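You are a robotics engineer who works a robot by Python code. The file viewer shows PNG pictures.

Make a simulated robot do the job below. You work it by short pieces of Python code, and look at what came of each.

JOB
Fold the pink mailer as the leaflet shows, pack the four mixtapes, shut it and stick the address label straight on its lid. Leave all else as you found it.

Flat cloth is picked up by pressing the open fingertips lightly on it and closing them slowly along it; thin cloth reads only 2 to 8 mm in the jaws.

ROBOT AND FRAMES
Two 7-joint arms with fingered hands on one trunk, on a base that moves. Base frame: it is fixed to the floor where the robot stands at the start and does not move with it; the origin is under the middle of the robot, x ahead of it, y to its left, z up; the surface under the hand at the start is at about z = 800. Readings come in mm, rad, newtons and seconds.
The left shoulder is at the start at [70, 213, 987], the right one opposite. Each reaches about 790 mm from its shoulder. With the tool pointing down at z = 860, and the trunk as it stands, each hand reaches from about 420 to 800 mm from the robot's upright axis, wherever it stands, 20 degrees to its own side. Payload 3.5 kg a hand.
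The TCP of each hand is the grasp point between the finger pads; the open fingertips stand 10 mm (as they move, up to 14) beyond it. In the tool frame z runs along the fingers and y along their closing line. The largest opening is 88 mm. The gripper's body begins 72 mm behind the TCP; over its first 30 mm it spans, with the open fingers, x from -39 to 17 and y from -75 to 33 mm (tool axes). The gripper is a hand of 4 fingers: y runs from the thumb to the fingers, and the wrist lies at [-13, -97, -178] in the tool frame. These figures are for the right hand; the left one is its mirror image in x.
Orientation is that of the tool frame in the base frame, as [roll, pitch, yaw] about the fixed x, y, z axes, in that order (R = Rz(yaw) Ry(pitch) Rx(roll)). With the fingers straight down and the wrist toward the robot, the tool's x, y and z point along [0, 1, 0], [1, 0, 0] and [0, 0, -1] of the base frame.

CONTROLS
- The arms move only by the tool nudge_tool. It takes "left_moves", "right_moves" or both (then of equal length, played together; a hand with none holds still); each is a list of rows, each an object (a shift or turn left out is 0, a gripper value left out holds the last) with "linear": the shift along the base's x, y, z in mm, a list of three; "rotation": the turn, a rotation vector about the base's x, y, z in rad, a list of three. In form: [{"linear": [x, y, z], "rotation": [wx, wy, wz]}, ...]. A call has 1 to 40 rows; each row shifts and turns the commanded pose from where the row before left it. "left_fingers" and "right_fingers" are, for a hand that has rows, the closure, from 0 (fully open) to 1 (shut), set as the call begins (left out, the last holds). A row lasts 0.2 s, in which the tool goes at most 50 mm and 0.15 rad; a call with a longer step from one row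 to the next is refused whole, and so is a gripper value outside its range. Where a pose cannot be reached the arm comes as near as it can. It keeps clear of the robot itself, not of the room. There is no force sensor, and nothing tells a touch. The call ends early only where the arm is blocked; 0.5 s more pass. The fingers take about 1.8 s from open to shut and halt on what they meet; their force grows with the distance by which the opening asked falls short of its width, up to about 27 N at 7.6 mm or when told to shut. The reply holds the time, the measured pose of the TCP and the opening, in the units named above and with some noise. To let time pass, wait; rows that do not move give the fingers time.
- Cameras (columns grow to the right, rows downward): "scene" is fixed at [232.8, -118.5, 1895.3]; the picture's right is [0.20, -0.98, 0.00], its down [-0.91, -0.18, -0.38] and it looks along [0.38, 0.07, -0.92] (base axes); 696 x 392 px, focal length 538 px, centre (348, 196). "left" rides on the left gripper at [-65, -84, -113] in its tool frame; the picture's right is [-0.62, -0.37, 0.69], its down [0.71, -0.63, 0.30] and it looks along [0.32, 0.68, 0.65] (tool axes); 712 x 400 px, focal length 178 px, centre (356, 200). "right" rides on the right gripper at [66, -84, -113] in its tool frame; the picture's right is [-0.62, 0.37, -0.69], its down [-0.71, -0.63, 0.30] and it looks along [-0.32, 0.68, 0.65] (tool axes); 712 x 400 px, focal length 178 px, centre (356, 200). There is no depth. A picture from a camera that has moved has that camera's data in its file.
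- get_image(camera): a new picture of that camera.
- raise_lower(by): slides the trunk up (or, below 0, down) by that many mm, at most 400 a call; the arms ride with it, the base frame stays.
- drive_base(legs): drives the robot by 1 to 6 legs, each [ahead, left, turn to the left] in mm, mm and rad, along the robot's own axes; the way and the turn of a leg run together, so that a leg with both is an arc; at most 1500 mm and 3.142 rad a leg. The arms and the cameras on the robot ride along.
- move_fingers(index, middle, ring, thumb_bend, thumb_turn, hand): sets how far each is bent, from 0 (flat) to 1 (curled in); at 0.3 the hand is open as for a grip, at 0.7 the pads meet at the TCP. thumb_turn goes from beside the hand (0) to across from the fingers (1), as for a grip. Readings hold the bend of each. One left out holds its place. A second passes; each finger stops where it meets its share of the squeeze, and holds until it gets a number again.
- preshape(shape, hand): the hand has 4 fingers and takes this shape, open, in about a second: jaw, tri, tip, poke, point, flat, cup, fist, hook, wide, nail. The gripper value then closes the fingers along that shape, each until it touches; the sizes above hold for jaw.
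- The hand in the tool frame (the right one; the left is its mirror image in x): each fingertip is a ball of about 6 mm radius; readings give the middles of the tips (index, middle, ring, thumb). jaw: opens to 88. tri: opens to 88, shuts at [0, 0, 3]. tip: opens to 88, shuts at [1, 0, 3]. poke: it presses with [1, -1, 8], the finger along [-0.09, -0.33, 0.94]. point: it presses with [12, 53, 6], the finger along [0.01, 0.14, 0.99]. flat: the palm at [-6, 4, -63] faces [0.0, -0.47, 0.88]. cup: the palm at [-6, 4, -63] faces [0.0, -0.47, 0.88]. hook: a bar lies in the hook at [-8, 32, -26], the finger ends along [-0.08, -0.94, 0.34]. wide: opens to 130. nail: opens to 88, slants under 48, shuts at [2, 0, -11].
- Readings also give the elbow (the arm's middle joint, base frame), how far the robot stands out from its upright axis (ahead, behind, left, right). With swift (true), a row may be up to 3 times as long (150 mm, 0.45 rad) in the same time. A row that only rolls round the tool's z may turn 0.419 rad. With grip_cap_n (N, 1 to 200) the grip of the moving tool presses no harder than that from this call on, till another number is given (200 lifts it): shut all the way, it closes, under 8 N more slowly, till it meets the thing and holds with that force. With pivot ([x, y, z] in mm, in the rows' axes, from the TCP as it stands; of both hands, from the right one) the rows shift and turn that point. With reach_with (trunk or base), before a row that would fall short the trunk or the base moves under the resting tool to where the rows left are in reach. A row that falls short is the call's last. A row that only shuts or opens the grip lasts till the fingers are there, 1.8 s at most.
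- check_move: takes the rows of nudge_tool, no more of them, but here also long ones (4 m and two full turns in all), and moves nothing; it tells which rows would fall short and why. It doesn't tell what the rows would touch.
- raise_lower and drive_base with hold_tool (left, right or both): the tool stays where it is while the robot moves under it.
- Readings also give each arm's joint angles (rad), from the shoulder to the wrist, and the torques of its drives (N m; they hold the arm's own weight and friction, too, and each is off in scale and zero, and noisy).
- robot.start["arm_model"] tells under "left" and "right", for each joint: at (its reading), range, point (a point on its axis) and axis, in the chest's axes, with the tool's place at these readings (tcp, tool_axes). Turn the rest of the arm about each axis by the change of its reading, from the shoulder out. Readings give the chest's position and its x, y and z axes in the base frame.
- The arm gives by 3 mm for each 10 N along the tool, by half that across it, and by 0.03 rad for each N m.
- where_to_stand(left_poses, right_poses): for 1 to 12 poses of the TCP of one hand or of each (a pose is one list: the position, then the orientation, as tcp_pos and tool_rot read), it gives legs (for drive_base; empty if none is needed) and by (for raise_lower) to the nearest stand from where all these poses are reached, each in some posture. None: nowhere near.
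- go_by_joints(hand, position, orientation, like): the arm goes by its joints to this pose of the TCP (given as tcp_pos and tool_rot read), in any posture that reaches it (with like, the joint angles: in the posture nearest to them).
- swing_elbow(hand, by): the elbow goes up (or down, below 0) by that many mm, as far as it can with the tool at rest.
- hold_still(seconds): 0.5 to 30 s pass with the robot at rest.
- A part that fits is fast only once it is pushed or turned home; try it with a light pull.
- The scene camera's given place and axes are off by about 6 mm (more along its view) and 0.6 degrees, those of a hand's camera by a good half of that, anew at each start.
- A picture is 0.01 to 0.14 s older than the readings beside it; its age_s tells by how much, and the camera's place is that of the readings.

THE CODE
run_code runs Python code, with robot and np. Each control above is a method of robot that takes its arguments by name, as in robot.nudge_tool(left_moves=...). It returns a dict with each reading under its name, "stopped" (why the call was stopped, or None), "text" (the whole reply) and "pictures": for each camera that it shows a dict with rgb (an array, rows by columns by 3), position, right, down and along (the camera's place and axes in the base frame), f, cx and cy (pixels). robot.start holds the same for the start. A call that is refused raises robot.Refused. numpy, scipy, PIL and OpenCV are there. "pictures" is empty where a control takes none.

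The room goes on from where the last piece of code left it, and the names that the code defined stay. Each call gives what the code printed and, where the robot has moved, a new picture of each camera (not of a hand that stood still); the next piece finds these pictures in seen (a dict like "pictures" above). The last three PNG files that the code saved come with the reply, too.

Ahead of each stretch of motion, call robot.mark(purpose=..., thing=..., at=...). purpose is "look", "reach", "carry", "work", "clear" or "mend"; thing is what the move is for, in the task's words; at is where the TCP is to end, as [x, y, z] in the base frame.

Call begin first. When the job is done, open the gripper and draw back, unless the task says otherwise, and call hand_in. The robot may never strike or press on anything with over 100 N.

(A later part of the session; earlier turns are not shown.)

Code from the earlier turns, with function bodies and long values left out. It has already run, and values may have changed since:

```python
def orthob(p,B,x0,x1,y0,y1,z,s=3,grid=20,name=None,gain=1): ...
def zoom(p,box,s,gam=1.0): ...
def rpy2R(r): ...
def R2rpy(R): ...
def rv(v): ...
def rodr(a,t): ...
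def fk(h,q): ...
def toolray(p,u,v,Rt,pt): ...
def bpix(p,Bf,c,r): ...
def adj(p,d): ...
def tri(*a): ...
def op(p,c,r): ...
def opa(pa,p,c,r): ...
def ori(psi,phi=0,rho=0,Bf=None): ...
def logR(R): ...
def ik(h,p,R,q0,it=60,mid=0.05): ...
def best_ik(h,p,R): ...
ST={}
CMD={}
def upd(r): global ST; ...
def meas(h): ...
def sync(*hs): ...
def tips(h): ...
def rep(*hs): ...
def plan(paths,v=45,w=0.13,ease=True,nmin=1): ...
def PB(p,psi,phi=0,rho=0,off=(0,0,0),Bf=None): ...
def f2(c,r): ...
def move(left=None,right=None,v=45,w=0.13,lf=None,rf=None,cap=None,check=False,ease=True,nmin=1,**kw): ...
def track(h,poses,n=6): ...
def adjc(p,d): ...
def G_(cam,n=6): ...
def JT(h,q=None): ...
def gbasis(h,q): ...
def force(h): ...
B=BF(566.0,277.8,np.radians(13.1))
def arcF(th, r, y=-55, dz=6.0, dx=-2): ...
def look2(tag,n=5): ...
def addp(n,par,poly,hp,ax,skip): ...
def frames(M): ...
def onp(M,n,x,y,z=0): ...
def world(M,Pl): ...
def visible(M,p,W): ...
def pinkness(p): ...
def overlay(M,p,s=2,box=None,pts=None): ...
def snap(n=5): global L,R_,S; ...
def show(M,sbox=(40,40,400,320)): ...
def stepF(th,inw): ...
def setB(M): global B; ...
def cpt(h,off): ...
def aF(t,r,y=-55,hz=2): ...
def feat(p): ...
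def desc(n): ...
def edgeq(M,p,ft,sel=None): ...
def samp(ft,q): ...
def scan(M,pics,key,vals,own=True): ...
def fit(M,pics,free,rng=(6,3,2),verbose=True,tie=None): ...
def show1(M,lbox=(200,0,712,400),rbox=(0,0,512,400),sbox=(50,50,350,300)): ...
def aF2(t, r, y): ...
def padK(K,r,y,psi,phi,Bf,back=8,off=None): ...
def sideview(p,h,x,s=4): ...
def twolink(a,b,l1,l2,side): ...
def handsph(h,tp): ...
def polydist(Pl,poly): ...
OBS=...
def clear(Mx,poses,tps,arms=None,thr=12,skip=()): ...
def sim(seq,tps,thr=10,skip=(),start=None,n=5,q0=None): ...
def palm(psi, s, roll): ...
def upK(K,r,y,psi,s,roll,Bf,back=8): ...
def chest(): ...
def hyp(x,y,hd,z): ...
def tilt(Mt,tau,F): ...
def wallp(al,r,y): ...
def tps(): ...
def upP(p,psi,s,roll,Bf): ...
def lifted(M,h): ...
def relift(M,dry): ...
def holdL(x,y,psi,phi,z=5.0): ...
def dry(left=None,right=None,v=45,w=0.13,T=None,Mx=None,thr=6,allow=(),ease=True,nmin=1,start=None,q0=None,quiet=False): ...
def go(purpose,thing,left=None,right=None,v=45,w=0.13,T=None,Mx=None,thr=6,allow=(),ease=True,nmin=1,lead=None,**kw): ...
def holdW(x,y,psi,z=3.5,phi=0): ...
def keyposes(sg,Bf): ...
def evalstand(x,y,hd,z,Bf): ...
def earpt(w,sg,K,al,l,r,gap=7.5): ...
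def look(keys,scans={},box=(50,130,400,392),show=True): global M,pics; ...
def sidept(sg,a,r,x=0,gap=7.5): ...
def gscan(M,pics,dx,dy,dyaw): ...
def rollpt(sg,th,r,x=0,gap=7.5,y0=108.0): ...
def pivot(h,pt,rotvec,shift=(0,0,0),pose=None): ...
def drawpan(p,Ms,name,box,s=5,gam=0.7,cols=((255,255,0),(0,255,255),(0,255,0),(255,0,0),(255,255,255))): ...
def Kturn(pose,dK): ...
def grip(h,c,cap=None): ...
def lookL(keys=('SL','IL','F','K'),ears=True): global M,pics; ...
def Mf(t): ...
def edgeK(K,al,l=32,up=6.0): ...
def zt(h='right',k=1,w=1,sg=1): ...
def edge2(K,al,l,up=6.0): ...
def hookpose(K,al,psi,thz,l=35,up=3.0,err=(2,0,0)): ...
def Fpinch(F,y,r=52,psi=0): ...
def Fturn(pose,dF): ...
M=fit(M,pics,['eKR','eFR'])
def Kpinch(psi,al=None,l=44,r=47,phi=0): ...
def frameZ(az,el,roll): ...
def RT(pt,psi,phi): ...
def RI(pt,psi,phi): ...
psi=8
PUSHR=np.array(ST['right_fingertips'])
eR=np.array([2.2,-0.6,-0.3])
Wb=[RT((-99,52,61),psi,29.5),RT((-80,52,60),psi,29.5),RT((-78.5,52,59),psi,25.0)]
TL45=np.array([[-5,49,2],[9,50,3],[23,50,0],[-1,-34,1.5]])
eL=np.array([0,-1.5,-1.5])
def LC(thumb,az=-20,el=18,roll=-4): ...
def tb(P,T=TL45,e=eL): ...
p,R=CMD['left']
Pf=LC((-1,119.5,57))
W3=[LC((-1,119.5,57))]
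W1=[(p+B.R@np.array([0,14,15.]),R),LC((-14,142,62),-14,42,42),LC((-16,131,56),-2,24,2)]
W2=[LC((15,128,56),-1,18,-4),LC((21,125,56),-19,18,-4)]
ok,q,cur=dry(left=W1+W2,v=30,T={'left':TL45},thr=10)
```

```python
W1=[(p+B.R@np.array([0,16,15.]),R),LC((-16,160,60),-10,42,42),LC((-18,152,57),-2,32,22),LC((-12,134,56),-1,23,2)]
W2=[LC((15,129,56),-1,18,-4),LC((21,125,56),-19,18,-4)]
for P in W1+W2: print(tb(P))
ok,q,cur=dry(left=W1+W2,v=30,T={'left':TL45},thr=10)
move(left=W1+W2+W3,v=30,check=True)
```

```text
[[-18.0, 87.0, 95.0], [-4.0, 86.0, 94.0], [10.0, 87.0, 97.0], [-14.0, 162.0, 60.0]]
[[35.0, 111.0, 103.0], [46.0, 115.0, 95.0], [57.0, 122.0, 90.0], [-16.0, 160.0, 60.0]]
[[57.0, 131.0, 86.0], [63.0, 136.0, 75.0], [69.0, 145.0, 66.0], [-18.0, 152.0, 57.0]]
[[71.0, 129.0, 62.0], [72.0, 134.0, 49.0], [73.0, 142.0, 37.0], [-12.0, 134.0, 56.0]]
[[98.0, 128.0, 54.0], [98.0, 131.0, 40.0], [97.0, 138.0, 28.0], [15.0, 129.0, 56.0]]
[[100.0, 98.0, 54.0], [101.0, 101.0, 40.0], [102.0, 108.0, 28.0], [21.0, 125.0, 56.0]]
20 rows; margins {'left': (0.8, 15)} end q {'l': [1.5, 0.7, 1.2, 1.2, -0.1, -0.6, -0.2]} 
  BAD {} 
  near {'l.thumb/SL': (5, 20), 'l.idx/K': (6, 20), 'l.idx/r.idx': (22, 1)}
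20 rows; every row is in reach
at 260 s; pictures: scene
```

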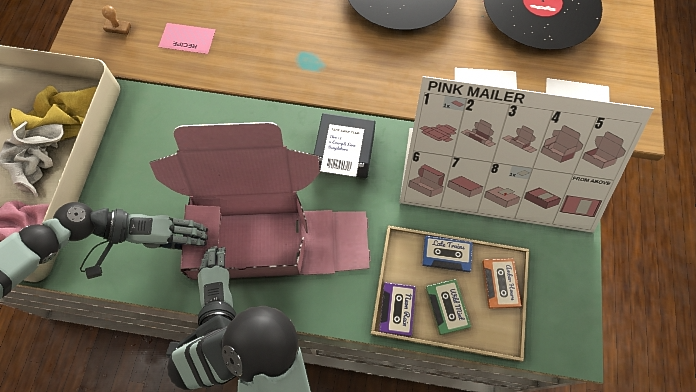

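```python
robot.mark(purpose='reach',thing='back-left corner of the mailer',at=[round(float(a),1) for a in W1[1][0]])
upd(robot.move_fingers(thumb_bend=0.43,hand='left'))
go('reach','back-left corner of the mailer',left=W1[:2],v=30,T={'left':TL45},cap=200)
rep(); print(force('right'),force('left'))
look(['x','y','yaw','K','F'],show=False); lookL(('SL','IL')); show1(M,sbox=(130,110,400,330))
```

```text
8 rows; margins {'left': (1.01, 8)} end q {'l': [1.6, 0.9, 1.1, 1.5, -0.2, -0.6, -1.1]} 
  BAD {} 
  near {'l.idx/r.idx': (25, 1)}
8 rows; every row is in reach
left tcp [  5.6 140.3  77.2] err [-1.5 -3.3 -1.7] rot [-0.004  0.002  0.001] gap 68.8 bend [0.32, 0.33, 0.3, 0.47, 1.0]
   tips [[33.8, 109.8, 100.9], [41.3, 113.9, 92.5], [55.0, 120.8, 89.7], [-17.0, 158.3, 55.5]] 
   tool [[-3.6, 47.6, 3.0], [8.2, 46.0, 4.6], [22.5, 49.7, -0.4], [1.9, -35.9, 4.2]] 
   q [1.587, 0.869, 1.19, 1.517, -0.11, -0.553, -1.077] tq [11.97, -0.5, 4.43, -0.17, -1.28, 0.05, -0.01]
right tcp [-80.1  47.7  57.1] err [ 3.6 -1.2 -1.6] rot [-0.     0.001 -0.001] gap 34.6 bend [0.3, 0.32, 0.3, 0.75, 1.0]
   tips [[-35.2, 59.8, 76.2], [-34.9, 45.1, 73.4], [-32.7, 31.0, 78.2], [-81.0, 49.7, 56.9]] 
   tool [[5.4, 49.9, 2.2], [-9.2, 47.0, 3.9], [-23.5, 49.2, -0.4], [2.1, -0.6, -0.1]] 
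   q [2.278, -0.099, 0.836, 2.217, 1.033, 0.819, 0.534] tq [10.56, 2.55, 2.33, -1.94, 0.52, 0.41, -0.01]
(array([0.8, 0.6, 1.1]), array([-0.6 , -0.1 ,  0.36,  0.13,  0.02, -0.43, -0.08])) (array([-1.1,  1.3,  1.9]), array([-1.04, -0.38, -1.03, -0.05,  0.09,  0.21, -0.16]))
fit {'x': '544.7±0.2', 'y': '162.3±0.1', 'yaw': '10.3±0.1', 'K': '73.0±0.1', 'F': '76.6±0.3'} n [194, 217, 258] med 0.56
fit {'SL': '87.2±0.1', 'IL': '49.0±0.4'} n [242, 232, 282] med 0.56
TL 48.67837855723124
at 264 s; pictures: scene, right, left, s.png, h.png
```

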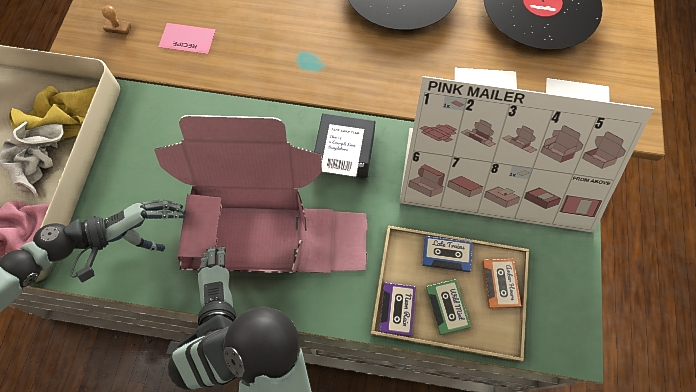

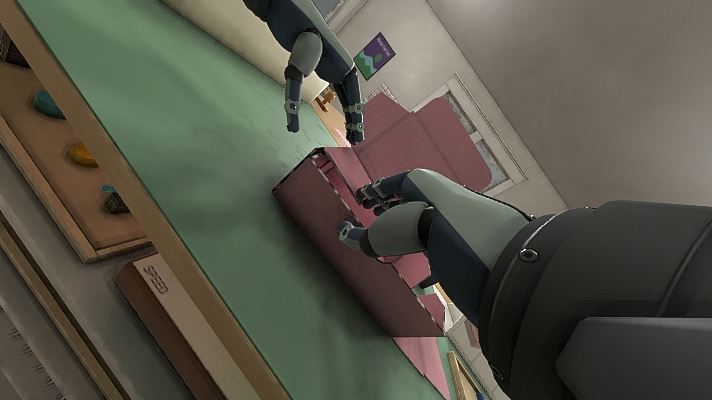

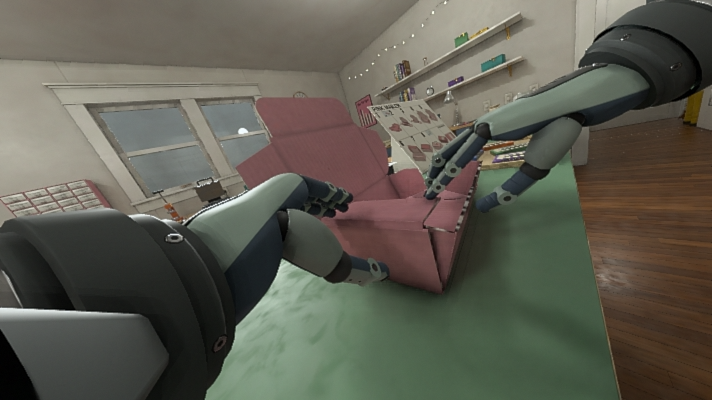

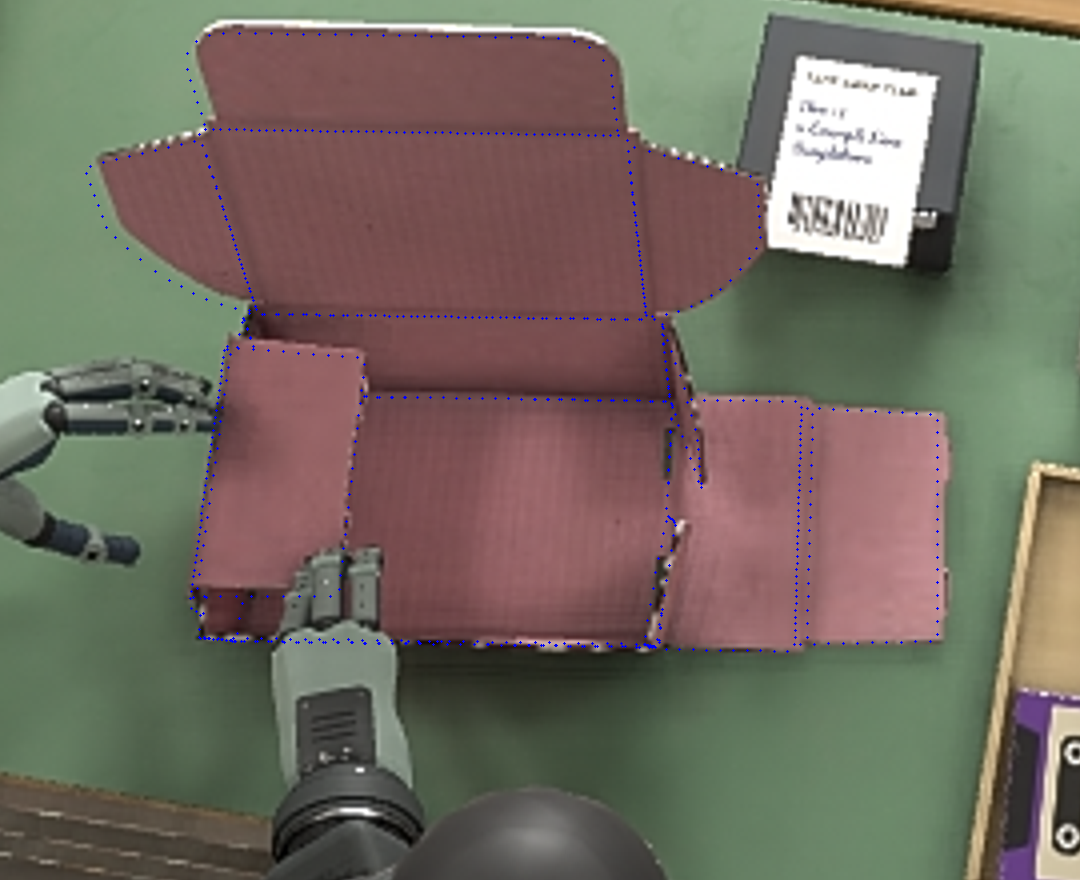

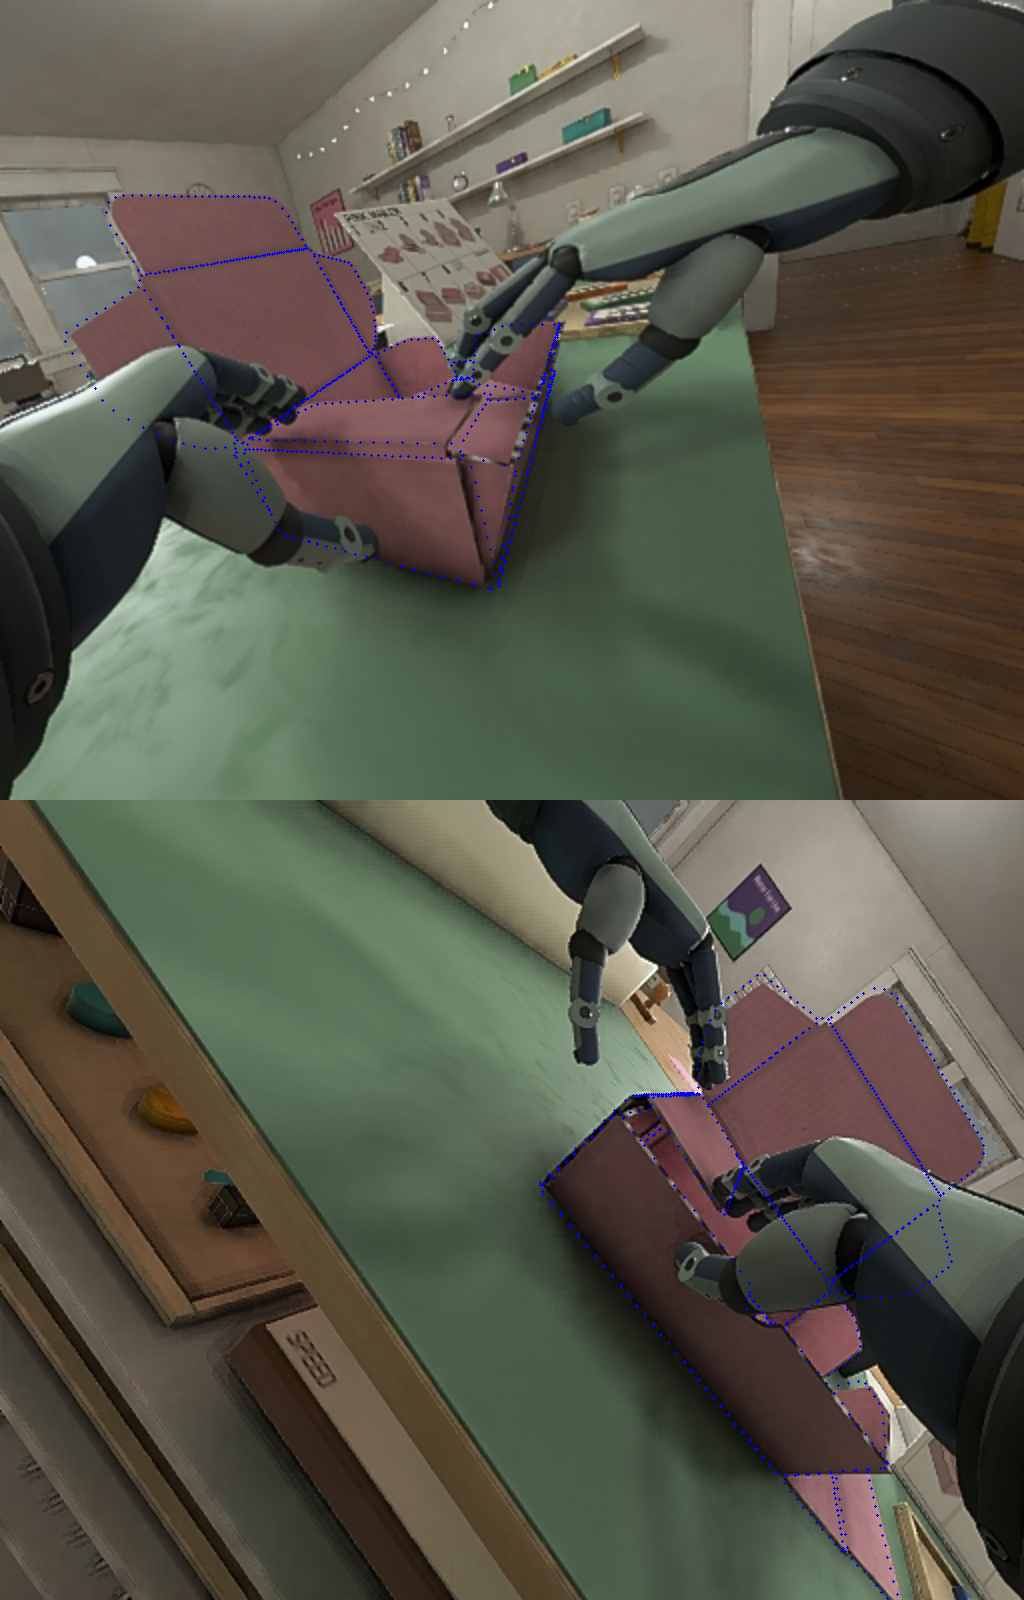

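```python
pics=snap(); M=fit(M,pics,['x','y','yaw','K','F','SL','IL'],rng=(8,5,3,2)); setB(M)
for p in pics: 
    m=fit(M,[p],['x','y','yaw'],rng=(5,3,2))
print(B.l(tips('right')).round(1)); 
TL45=np.array(ST['left_fingertips']); TL45[1]=[9,49,3]; eL=np.array([-1,-2.5,-1.7])
W1=[LC((-22,152,57),-2,32,22),LC((-12,135,56),-1,23,2)]
W2=[LC((15,130,56),-1,18,-4),LC((21,126,56),-19,18,-4)]
for P in W1+W2: print(tb(P,TL45,eL))
dry(left=W1+W2,v=30,T={'left':TL45},thr=10)
```

```text
fit {'x': '547.3±0.1', 'y': '160.7±0.1', 'yaw': '9.2±0.0', 'K': '73.0±0.1', 'F': '75.5±0.1', 'SL': '85.5±0.2', 'IL': '50.7±0.4'} n [346, 296, 347] med 0.48
fit {'x': '547.2±0.2', 'y': '160.4±0.2', 'yaw': '9.3±0.1'} n [349] med 0.34
fit {'x': '546.9±0.1', 'y': '162.2±0.2', 'yaw': '9.1±0.1'} n [295] med 0.46
fit {'x': '547.8±0.2', 'y': '161.0±0.1', 'yaw': '9.3±0.1'} n [352] med 0.48
[[ -55.1   54.5   76.2]
 [ -53.8   39.8   73.4]
 [ -50.5   25.9   78.2]
 [-100.    41.    56.9]]
[[53.0, 131.0, 88.0], [59.0, 137.0, 79.0], [65.0, 146.0, 70.0], [-22.0, 152.0, 57.0]]
[[71.0, 131.0, 64.0], [73.0, 136.0, 53.0], [74.0, 145.0, 42.0], [-12.0, 135.0, 56.0]]
[[99.0, 130.0, 56.0], [99.0, 134.0, 44.0], [99.0, 141.0, 32.0], [15.0, 130.0, 56.0]]
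[[101.0, 100.0, 56.0], [102.0, 103.0, 44.0], [104.0, 111.0, 32.0], [21.0, 126.0, 56.0]]
11 rows; margins {'left': (0.84, 11)} end q {'l': [1.4, 0.5, 1.3, 0.9, -0.1, -0.8, -0.3]} 
  BAD {} 
  near {'l.thumb/SL': (5, 11), 'l.idx/K': (7, 11)}
at 264 s; pictures: none, as the robot has not moved
```

```python
W2=[LC((15,130,56),-1,18,-4),LC((23,125,56),-24,17,-4)]
go('reach','back-left corner of the mailer',left=W1+W2,v=30,T={'left':TL45})
rep('left'); print(force('right'),force('left'))
look(['x','y','yaw','K','F','SL','IL'],box=(130,110,400,330)); print(B.l(tips('right')).round(1),B.l(tips('left')).round(1))
```

```text
12 rows; margins {'left': (0.62, 12)} end q {'l': [1.4, 0.4, 1.3, 0.7, -0.1, -1.0, -0.3]} 
  BAD {} 
  near {}
12 rows; every row is in reach
left tcp [ 61.  114.4  56.9] err [ 2.4 -2.3 -1.4] rot [ 0.001  0.003 -0.003] gap 68.8 bend [0.32, 0.33, 0.3, 0.47, 1.0]
   tips [[103.3, 92.2, 56.1], [101.8, 94.9, 44.5], [107.9, 102.0, 32.1], [26.5, 125.3, 56.4]] 
   tool [[-3.6, 47.6, 3.0], [8.2, 46.0, 4.6], [22.5, 49.7, -0.4], [1.9, -35.9, 4.2]] 
   q [1.393, 0.403, 1.351, 0.656, 0.028, -1.038, -0.36] tq [15.18, 0.77, 2.8, -0.55, -1.05, 0.04, -0.01]
(array([0.9, 0.6, 2.3]), array([-1.06,  0.11,  0.37,  0.33, -0.16, -0.67, -0.15])) (array([-1.2,  0.5,  2.3]), array([-1.83,  0.14, -0.69, -0.04, -0.15,  0.34, -0.18]))
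fit {'x': '547.6±0.1', 'y': '160.7±0.1', 'yaw': '9.4±0.0', 'K': '73.0±0.1', 'F': '73.6±0.2', 'SL': '84.5±0.2', 'IL': '52.5±0.3'} n [345, 166, 368] med 0.48
[[-55.2  54.4  76.4]
 [-51.1  42.2  74.4]
 [-50.3  26.3  78.4]
 [-98.9  42.8  57.7]] [[103.5  91.8  56.1]
 [102.   94.5  44.5]
 [108.2 101.6  32.1]
 [ 26.8 125.3  56.4]]
at 267 s; pictures: scene, left, s.png, h.png
```

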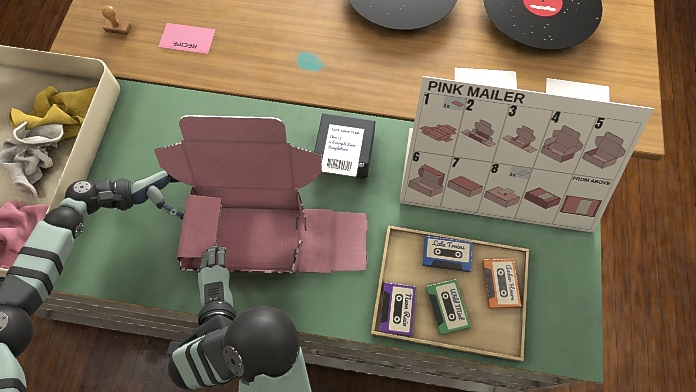

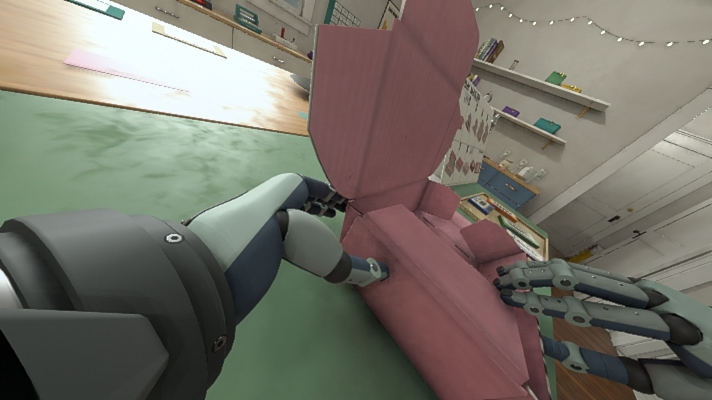

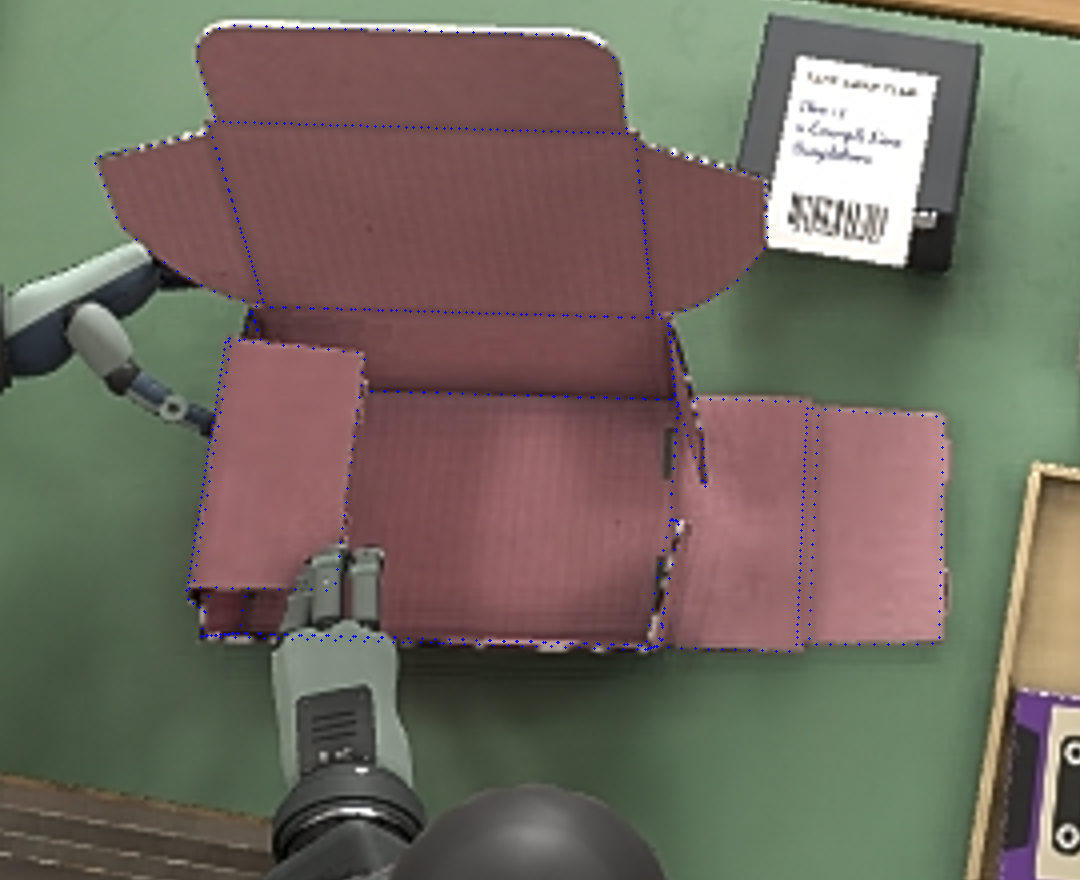

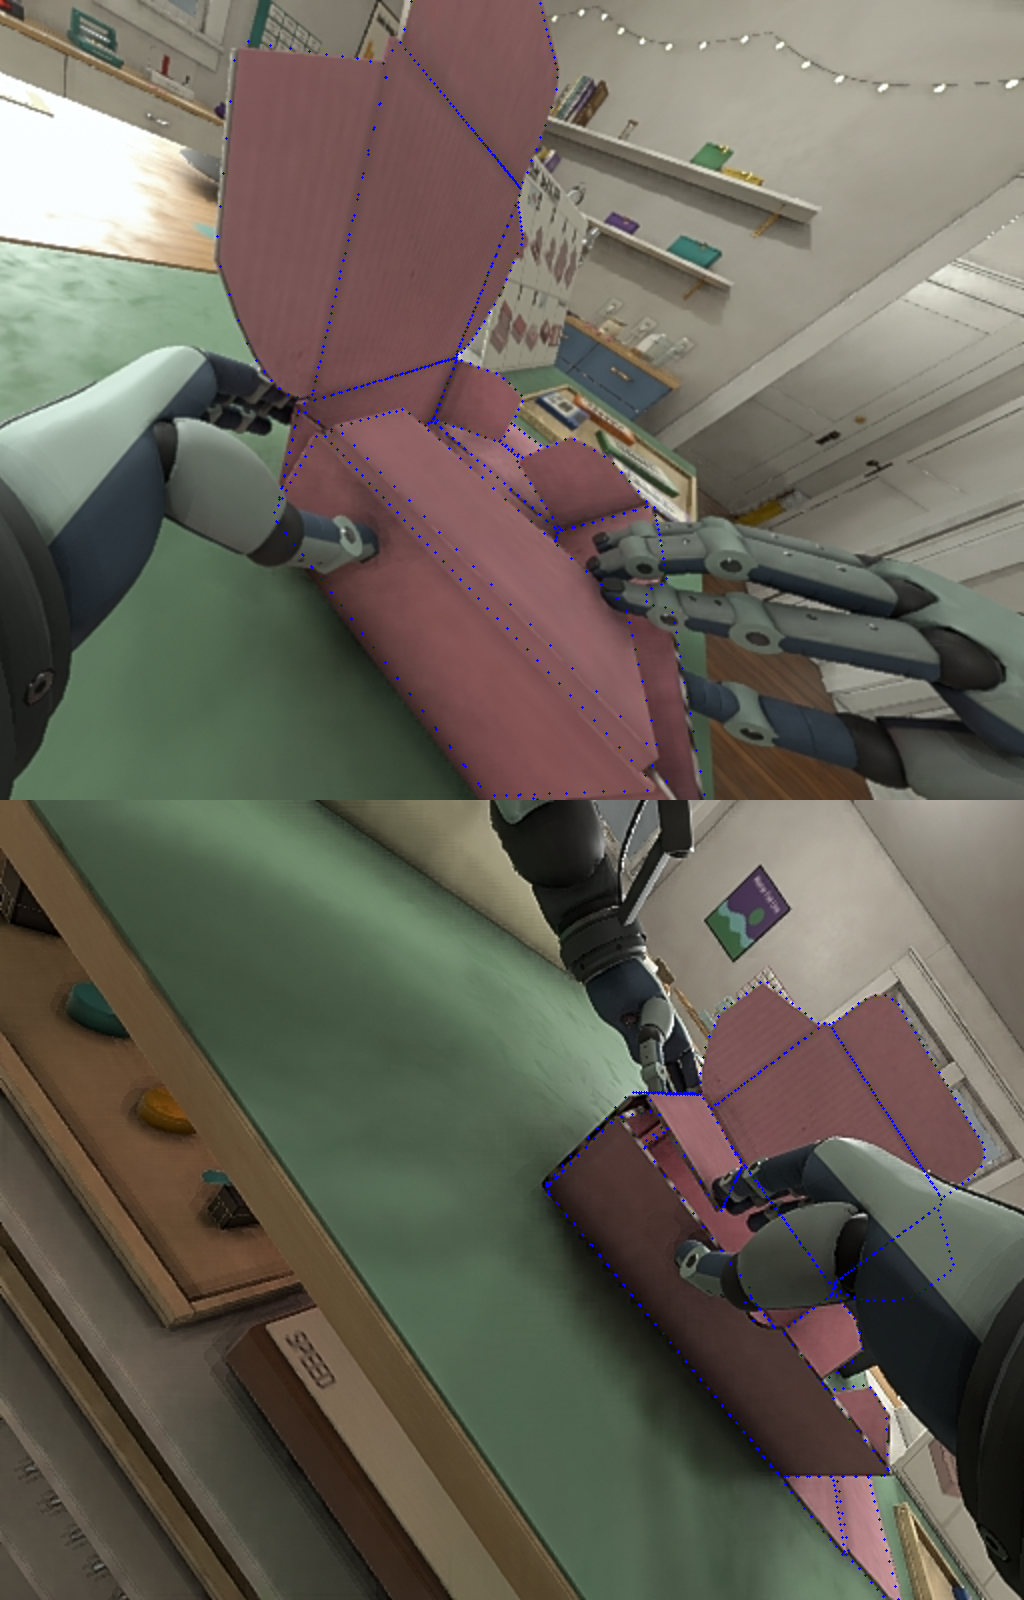

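```python
pl=(CMD['left'][0]+B.R@np.array([-25.0,-4.5,0]),CMD['left'][1]); pr=(CMD['right'][0]+B.R@np.array([19.5,7,1.0]),CMD['right'][1])
go('work','front and back walls of the mailer',left=[pl],right=[pr],v=6,lead='left',Mx=lambda t:{**M,'K':73+15*t,'F':74+14*t})
rep(); print(force('right'),force('left'))
look(['x','y','yaw','K','F'],scans={'F':(70,94,1.),'K':(70,94,1.)},show=False); lookL(('x','y','yaw','K','F','SL','IL')); setB(M); show1(M,sbox=(130,110,400,330)); print(B.l(tips('right')).round(1),B.l(tips('left')).round(1))
```

```text
5 rows; margins {'left': (0.68, 1), 'right': (0.3, 1)} end q {'l': [1.4, 0.5, 1.3, 0.9, -0.0, -0.9, -0.3], 'r': [2.2, 0.0, 0.9, 2.1, 1.0, 0.8, 0.4]} 
  BAD {} 
  near {'l.mid/K': (-4, 5), 'l.idx/K': (-3, 5), 'r.mid/IL': (-2, 1), 'l.thumb/SL': (-2, 5), 'r.idx/IL': (-1, 1), 'l.rng/K': (3, 5)}
5 rows; every row is in reach
left tcp [ 33.5 111.   56. ] err [-0.3 -1.  -2.3] rot [0.001 0.001 0.001] gap 72.9 bend [0.32, 0.32, 0.3, 0.39, 0.97]
   tips [[75.9, 88.8, 55.3], [76.5, 90.7, 43.3], [80.6, 98.6, 31.3], [-3.6, 124.2, 61.3]] 
   tool [[-3.6, 47.6, 3.0], [8.5, 48.2, 4.6], [22.5, 49.7, -0.4], [-3.2, -39.6, 1.5]] 
   q [1.414, 0.543, 1.34, 0.944, 0.024, -0.887, -0.368] tq [13.82, -1.59, 3.48, -0.02, -0.93, -0.49, 0.01]
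right tcp [-80.5  47.4  59.2] err [ 2.7 -0.1 -0.5] rot [-0.002  0.002  0.   ] gap 30.6 bend [0.3, 0.3, 0.3, 0.81, 1.0]
   tips [[-37.0, 64.1, 77.9], [-33.3, 49.0, 76.2], [-32.0, 34.1, 80.3], [-78.7, 51.2, 64.6]] 
   tool [[6.8, 49.7, 2.4], [-8.7, 49.3, 4.1], [-23.5, 49.2, -0.4], [3.3, 4.6, -3.8]] 
   q [2.262, -0.077, 0.824, 2.14, 0.949, 0.794, 0.41] tq [11.9, 3.38, 2.65, -3.03, 0.4, 0.68, 0.0]
(array([-0.6,  0.1,  0. ]), array([ 0.29,  0.84,  0.49, -0.72,  0.02, -0.21, -0.06])) (array([0.6, 3.4, 2.7]), array([-2.2 , -2.3 , -0.98,  0.23,  0.12, -0.18, -0.16]))
fit {'x': '550.0±0.1', 'y': '161.5±0.1', 'yaw': '9.3±0.1', 'K': '88.9±0.0', 'F': '91.6±0.3'} n [307, 175, 308] med 0.46
fit {'x': '555.4±0.2', 'y': '157.1±0.2', 'yaw': '12.9±0.1', 'K': '89.1±0.1', 'F': '83.4±0.5', 'SL': '85.1±0.2', 'IL': '51.7±0.4'} n [230, 170, 274] med 0.60
TL 47.61037610774961
[[-39.9  71.5  77.9]
 [-37.1  56.2  76.2]
 [-36.7  41.3  80.3]
 [-82.3  61.1  64.6]] [[ 74.3  89.2  55.3]
 [ 75.   91.2  43.3]
 [ 79.6  98.8  31.3]
 [ -2.9 129.4  61.3]]
at 271 s; pictures: scene, right, left, s.png, h.png
```

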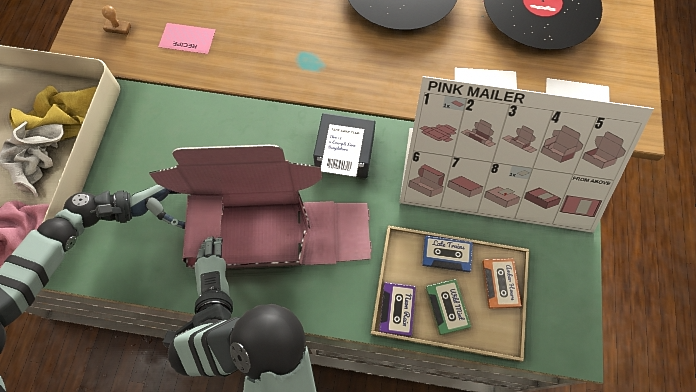

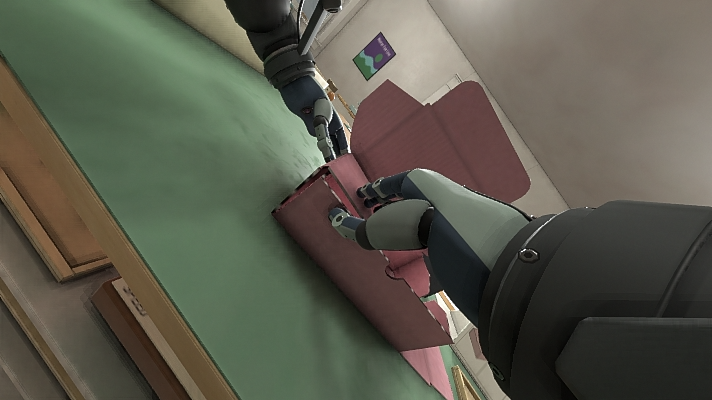

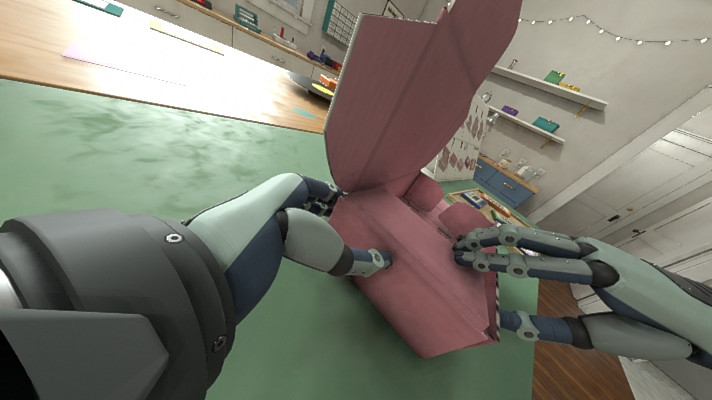

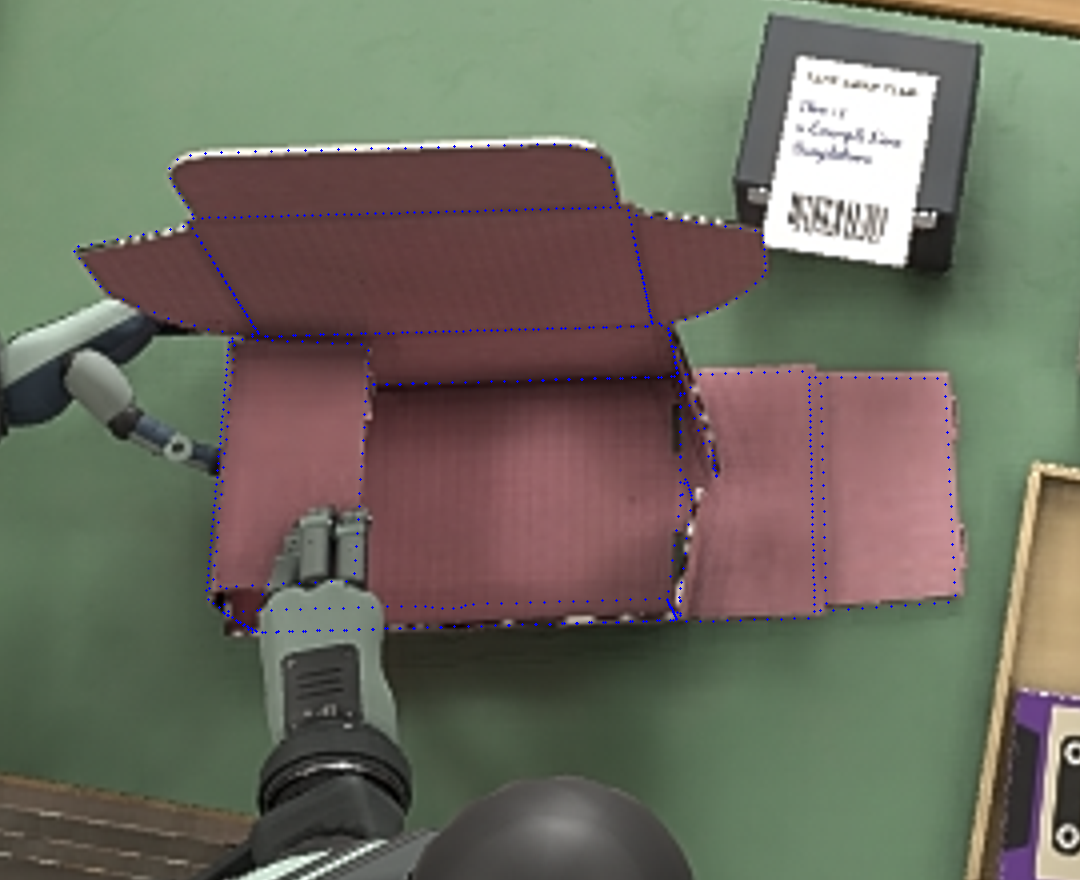

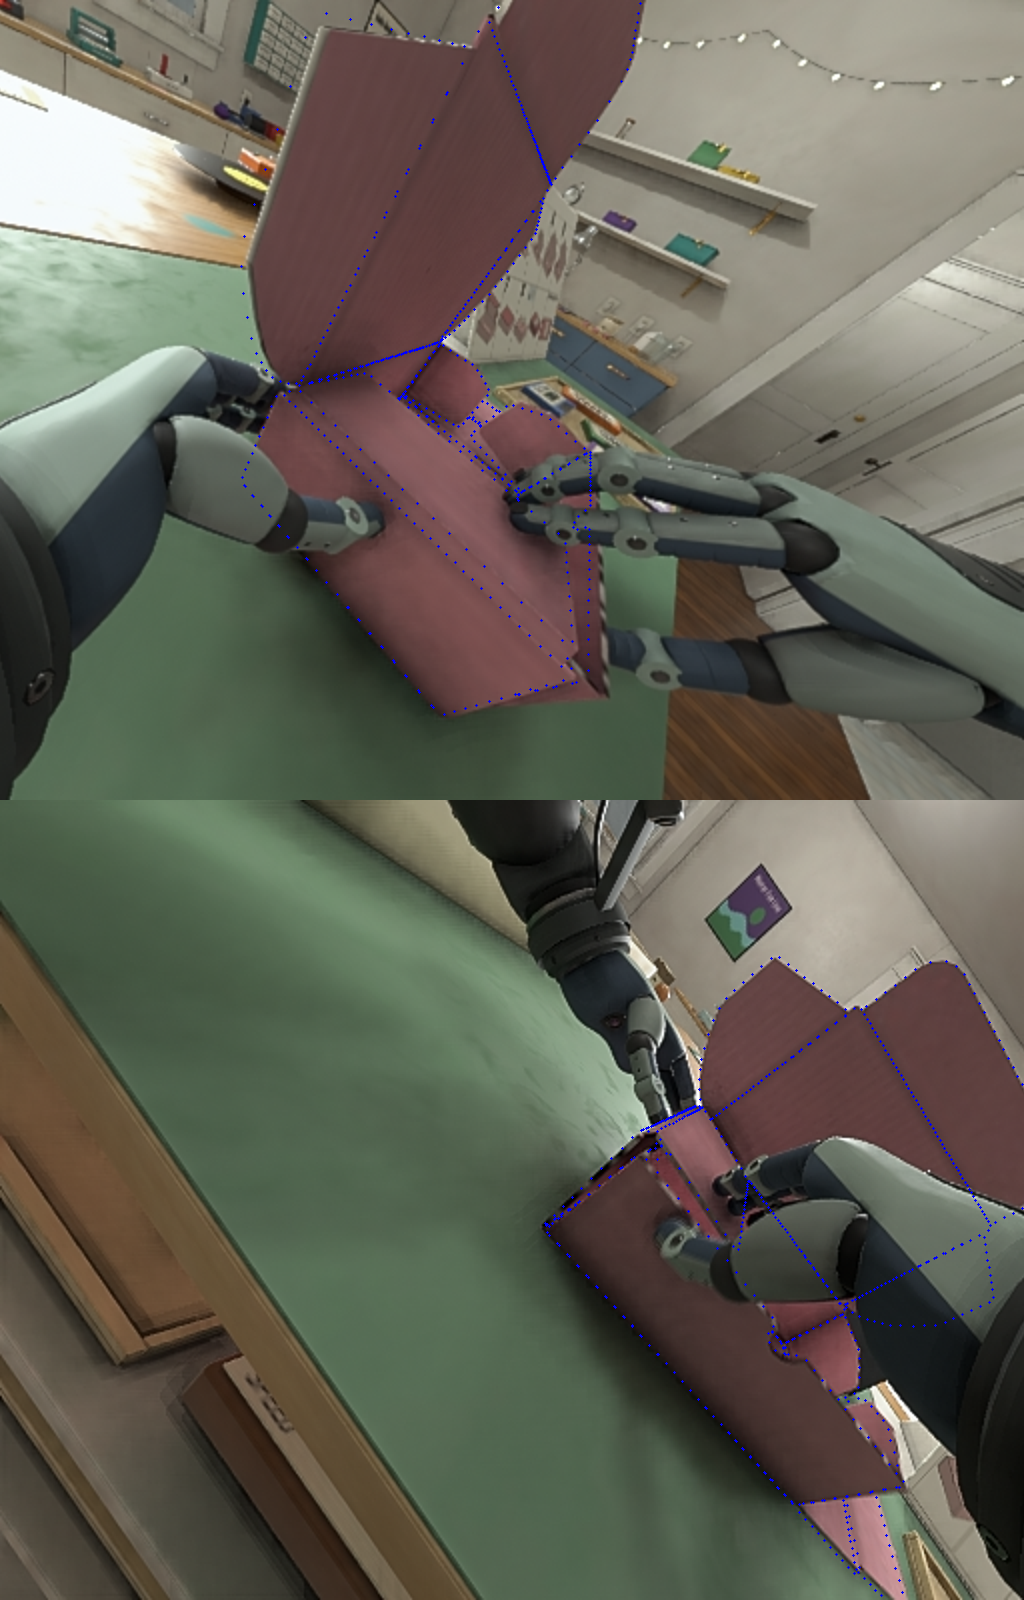

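```python
def refit(keys=('x','y','yaw','K','F','SL','IL'),scans={'F':(68,95,1.),'K':(68,95,1.)},new=True,n=2):
    global M,pics
    if new: pics=snap()
    for i in range(n):
        M=fit(M,pics,['x','y','yaw'],rng=(8,5,3),verbose=False)
        for k,v in scans.items(): M=scan(M,pics,k,np.arange(*v),own=(k!='K'))
        M=fit(M,pics,list(keys),rng=(5,3,2),verbose=(i==n-1))
    setB(M)
refit(); show1(M,sbox=(130,110,400,330)); print(M['TL'],B.l(tips('right')).round(1),B.l(tips('left')).round(1))
for p in pics: m=fit(M,[p],['x','y','yaw','F','K'],rng=(4,3,2))
```

```text
fit {'x': '556.2±0.1', 'y': '155.3±0.1', 'yaw': '13.5±0.0', 'K': '89.5±0.0', 'F': '87.2±0.2', 'SL': '83.1±0.2', 'IL': '52.1±0.3'} n [372, 171, 329] med 0.47
47.61037610774961 [[-39.4  73.8  77.9]
 [-36.8  58.5  76.2]
 [-36.6  43.6  80.3]
 [-82.   64.   64.6]] [[ 74.9  90.4  55.3]
 [ 75.6  92.3  43.3]
 [ 80.3  99.9  31.3]
 [ -1.8 131.4  61.3]]
fit {'x': '555.4±0.2', 'y': '154.1±0.2', 'yaw': '13.6±0.1', 'F': '88.4±0.3', 'K': '89.3±0.1'} n [376] med 0.30
fit {'x': '555.1±0.2', 'y': '158.2±0.2', 'yaw': '13.5±0.1', 'F': '87.1±0.3', 'K': '89.6±0.1'} n [193] med 0.42
fit {'x': '556.2±0.2', 'y': '156.2±0.1', 'yaw': '13.4±0.1', 'F': '86.5±0.3', 'K': '89.1±0.1'} n [339] med 0.48
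at 271 s; pictures: s.png, h.png
```

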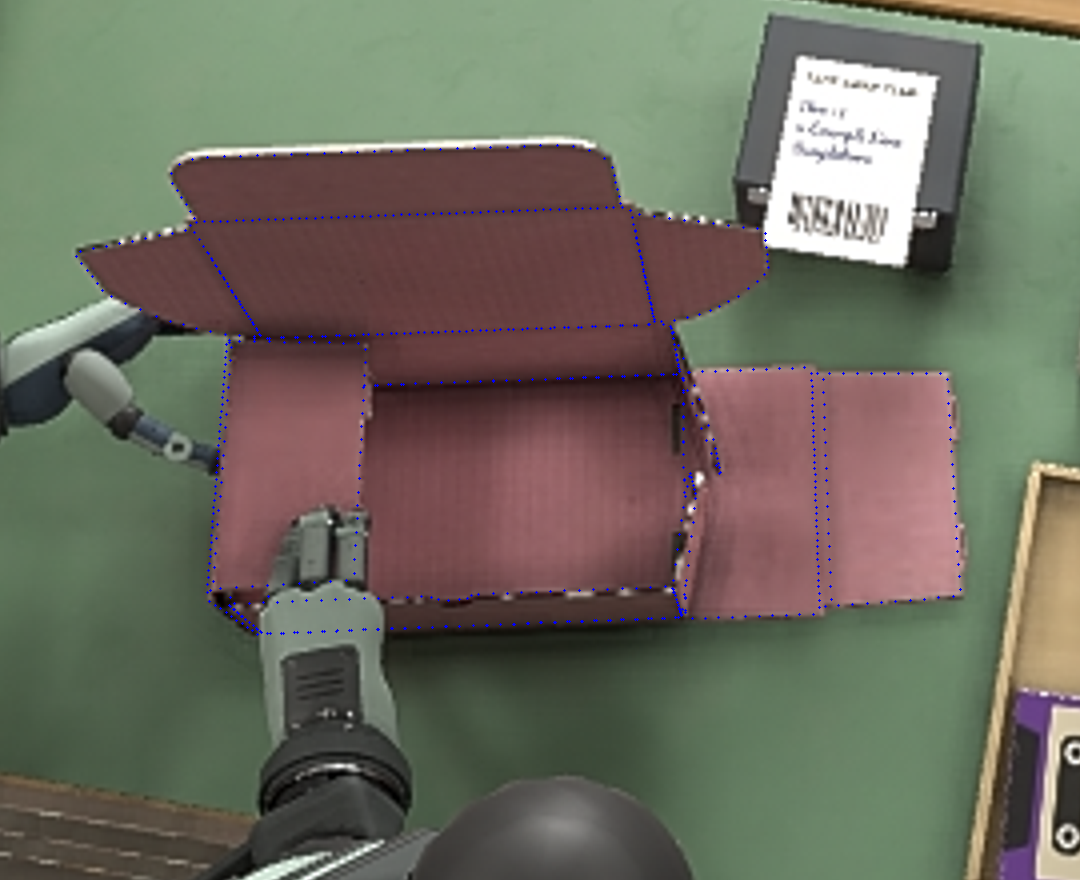

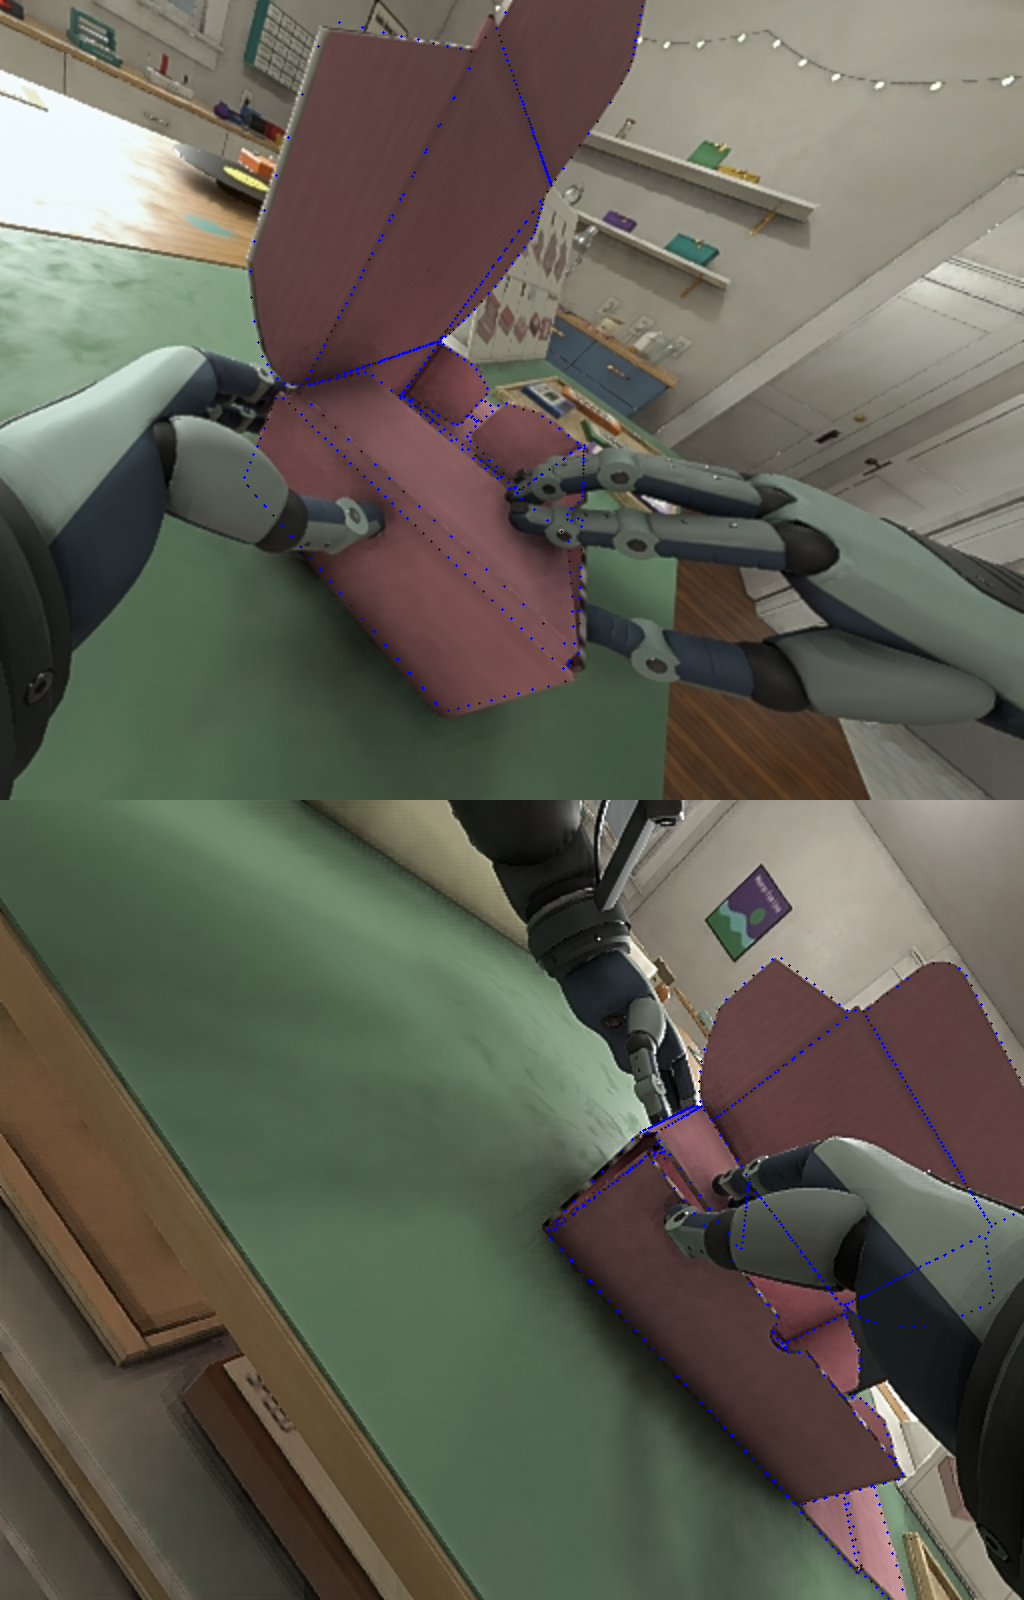

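```python
PUSHR=np.array([[5,49,2.3],[-9,50,3],[-23.5,49.2,-0.4],[2.5,1,-0.5]]); IXR=PUSHR[0].copy(); TMR=PUSHR[3].copy(); eR=np.array([2.5,-0.2,-0.6])
print(tb(CMD['right'],PUSHR,eR))
Wr=[RT((-80,66,58),5,14),RT((-79.5,67,57),5,2),RT((-79.5,69,56),5,-8)]
for P in Wr: print(tb(P,PUSHR,eR))
go('work','left inner wall of the mailer',right=Wr,v=6,w=0.09,T={'right':PUSHR},Mx=lambda t:{**M,'TL':50+18*t,'IL':50+18*t})
rep(); print(force('right'),force('left'))
M.update(TL=60,IL=60); refit(keys=('x','y','yaw','K','F')); lookL(('SL','IL')); show1(M,sbox=(130,110,400,330)); print(B.l(tips('right')).round(1),B.l(tips('left')).round(1))
```

```text
[[-40.0, 72.0, 78.0], [-37.0, 58.0, 78.0], [-37.0, 44.0, 80.0], [-84.0, 63.0, 60.0]]
[[-33.0, 73.0, 67.0], [-31.0, 59.0, 66.0], [-31.0, 44.0, 70.0], [-80.0, 66.0, 58.0]]
[[-32.0, 74.0, 56.0], [-30.0, 60.0, 55.0], [-29.0, 45.0, 59.0], [-80.0, 67.0, 57.0]]
[[-33.0, 76.0, 47.0], [-31.0, 62.0, 46.0], [-30.0, 47.0, 49.0], [-80.0, 69.0, 56.0]]
8 rows; margins {'right': (0.38, 1)} end q {'r': [2.2, 0.1, 1.0, 1.7, 0.9, -0.0, -0.1]} 
  BAD {} 
  near {'r.idx/IL': (-7, 6), 'r.mid/IL': (-2, 2), 'r.thumb/F': (2, 3), 'r.rng/IL': (3, 1)}
8 rows; every row is in reach
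left tcp [ 34.  115.4  55.9] err [-0.6 -1.2 -2.4] rot [0.001 0.001 0.002] gap 63.0 bend [0.32, 0.31, 0.3, 0.54, 0.97]
   tips [[74.7, 90.2, 55.2], [74.3, 91.1, 42.9], [80.0, 99.7, 31.2], [5.7, 124.7, 61.1]] 
   tool [[-3.6, 47.6, 3.0], [8.4, 47.7, 6.0], [22.5, 49.7, -0.4], [-4.4, -29.7, 3.4]] 
   q [1.412, 0.543, 1.34, 0.944, 0.024, -0.887, -0.368] tq [14.71, -0.69, 3.57, -0.12, -1.02, -0.6, 0.0]
right tcp [-82.3  66.7  56. ] err [ 0.5  0.1 -0.2] rot [-0.001 -0.     0.002] gap 29.5 bend [0.29, 0.3, 0.3, 0.89, 0.66]
   tips [[-32.8, 77.4, 47.7], [-31.9, 61.1, 45.4], [-31.6, 47.6, 49.6], [-75.7, 84.5, 58.8]] 
   tool [[6.3, 50.9, 1.2], [-10.0, 50.7, 3.6], [-23.5, 49.2, -0.4], [17.2, 7.7, -3.9]] 
   q [2.251, 0.019, 0.899, 1.749, 0.819, -0.058, 0.0] tq [11.95, 2.11, 3.65, -4.27, -0.31, 0.49, 0.01]
(array([-1.3, -1.4,  1.2]), array([-0.84, -0.01,  0.79, -1.1 , -0.25,  0.07, -0.03])) (array([1.3, 1.6, 1.4]), array([-1.3 , -1.41, -0.89,  0.12,  0.03, -0.29, -0.17]))
fit {'x': '555.5±0.1', 'y': '154.2±0.1', 'yaw': '13.5±0.0', 'K': '89.4±0.1', 'F': '93.6±0.2'} n [344, 187, 268] med 0.42
fit {'SL': '83.4±0.1', 'IL': '66.0±0.2'} n [329, 209, 269] med 0.43
TL 64.5
[[-31.9  78.3  47.7]
 [-31.   62.   45.4]
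 [-30.7  48.5  49.6]
 [-74.8  85.4  58.8]] [[ 75.6  91.1  55.2]
 [ 75.2  92.   42.9]
 [ 80.9 100.6  31.2]
 [  6.6 125.6  61.1]]
at 274 s; pictures: scene, right, s.png, h.png
```

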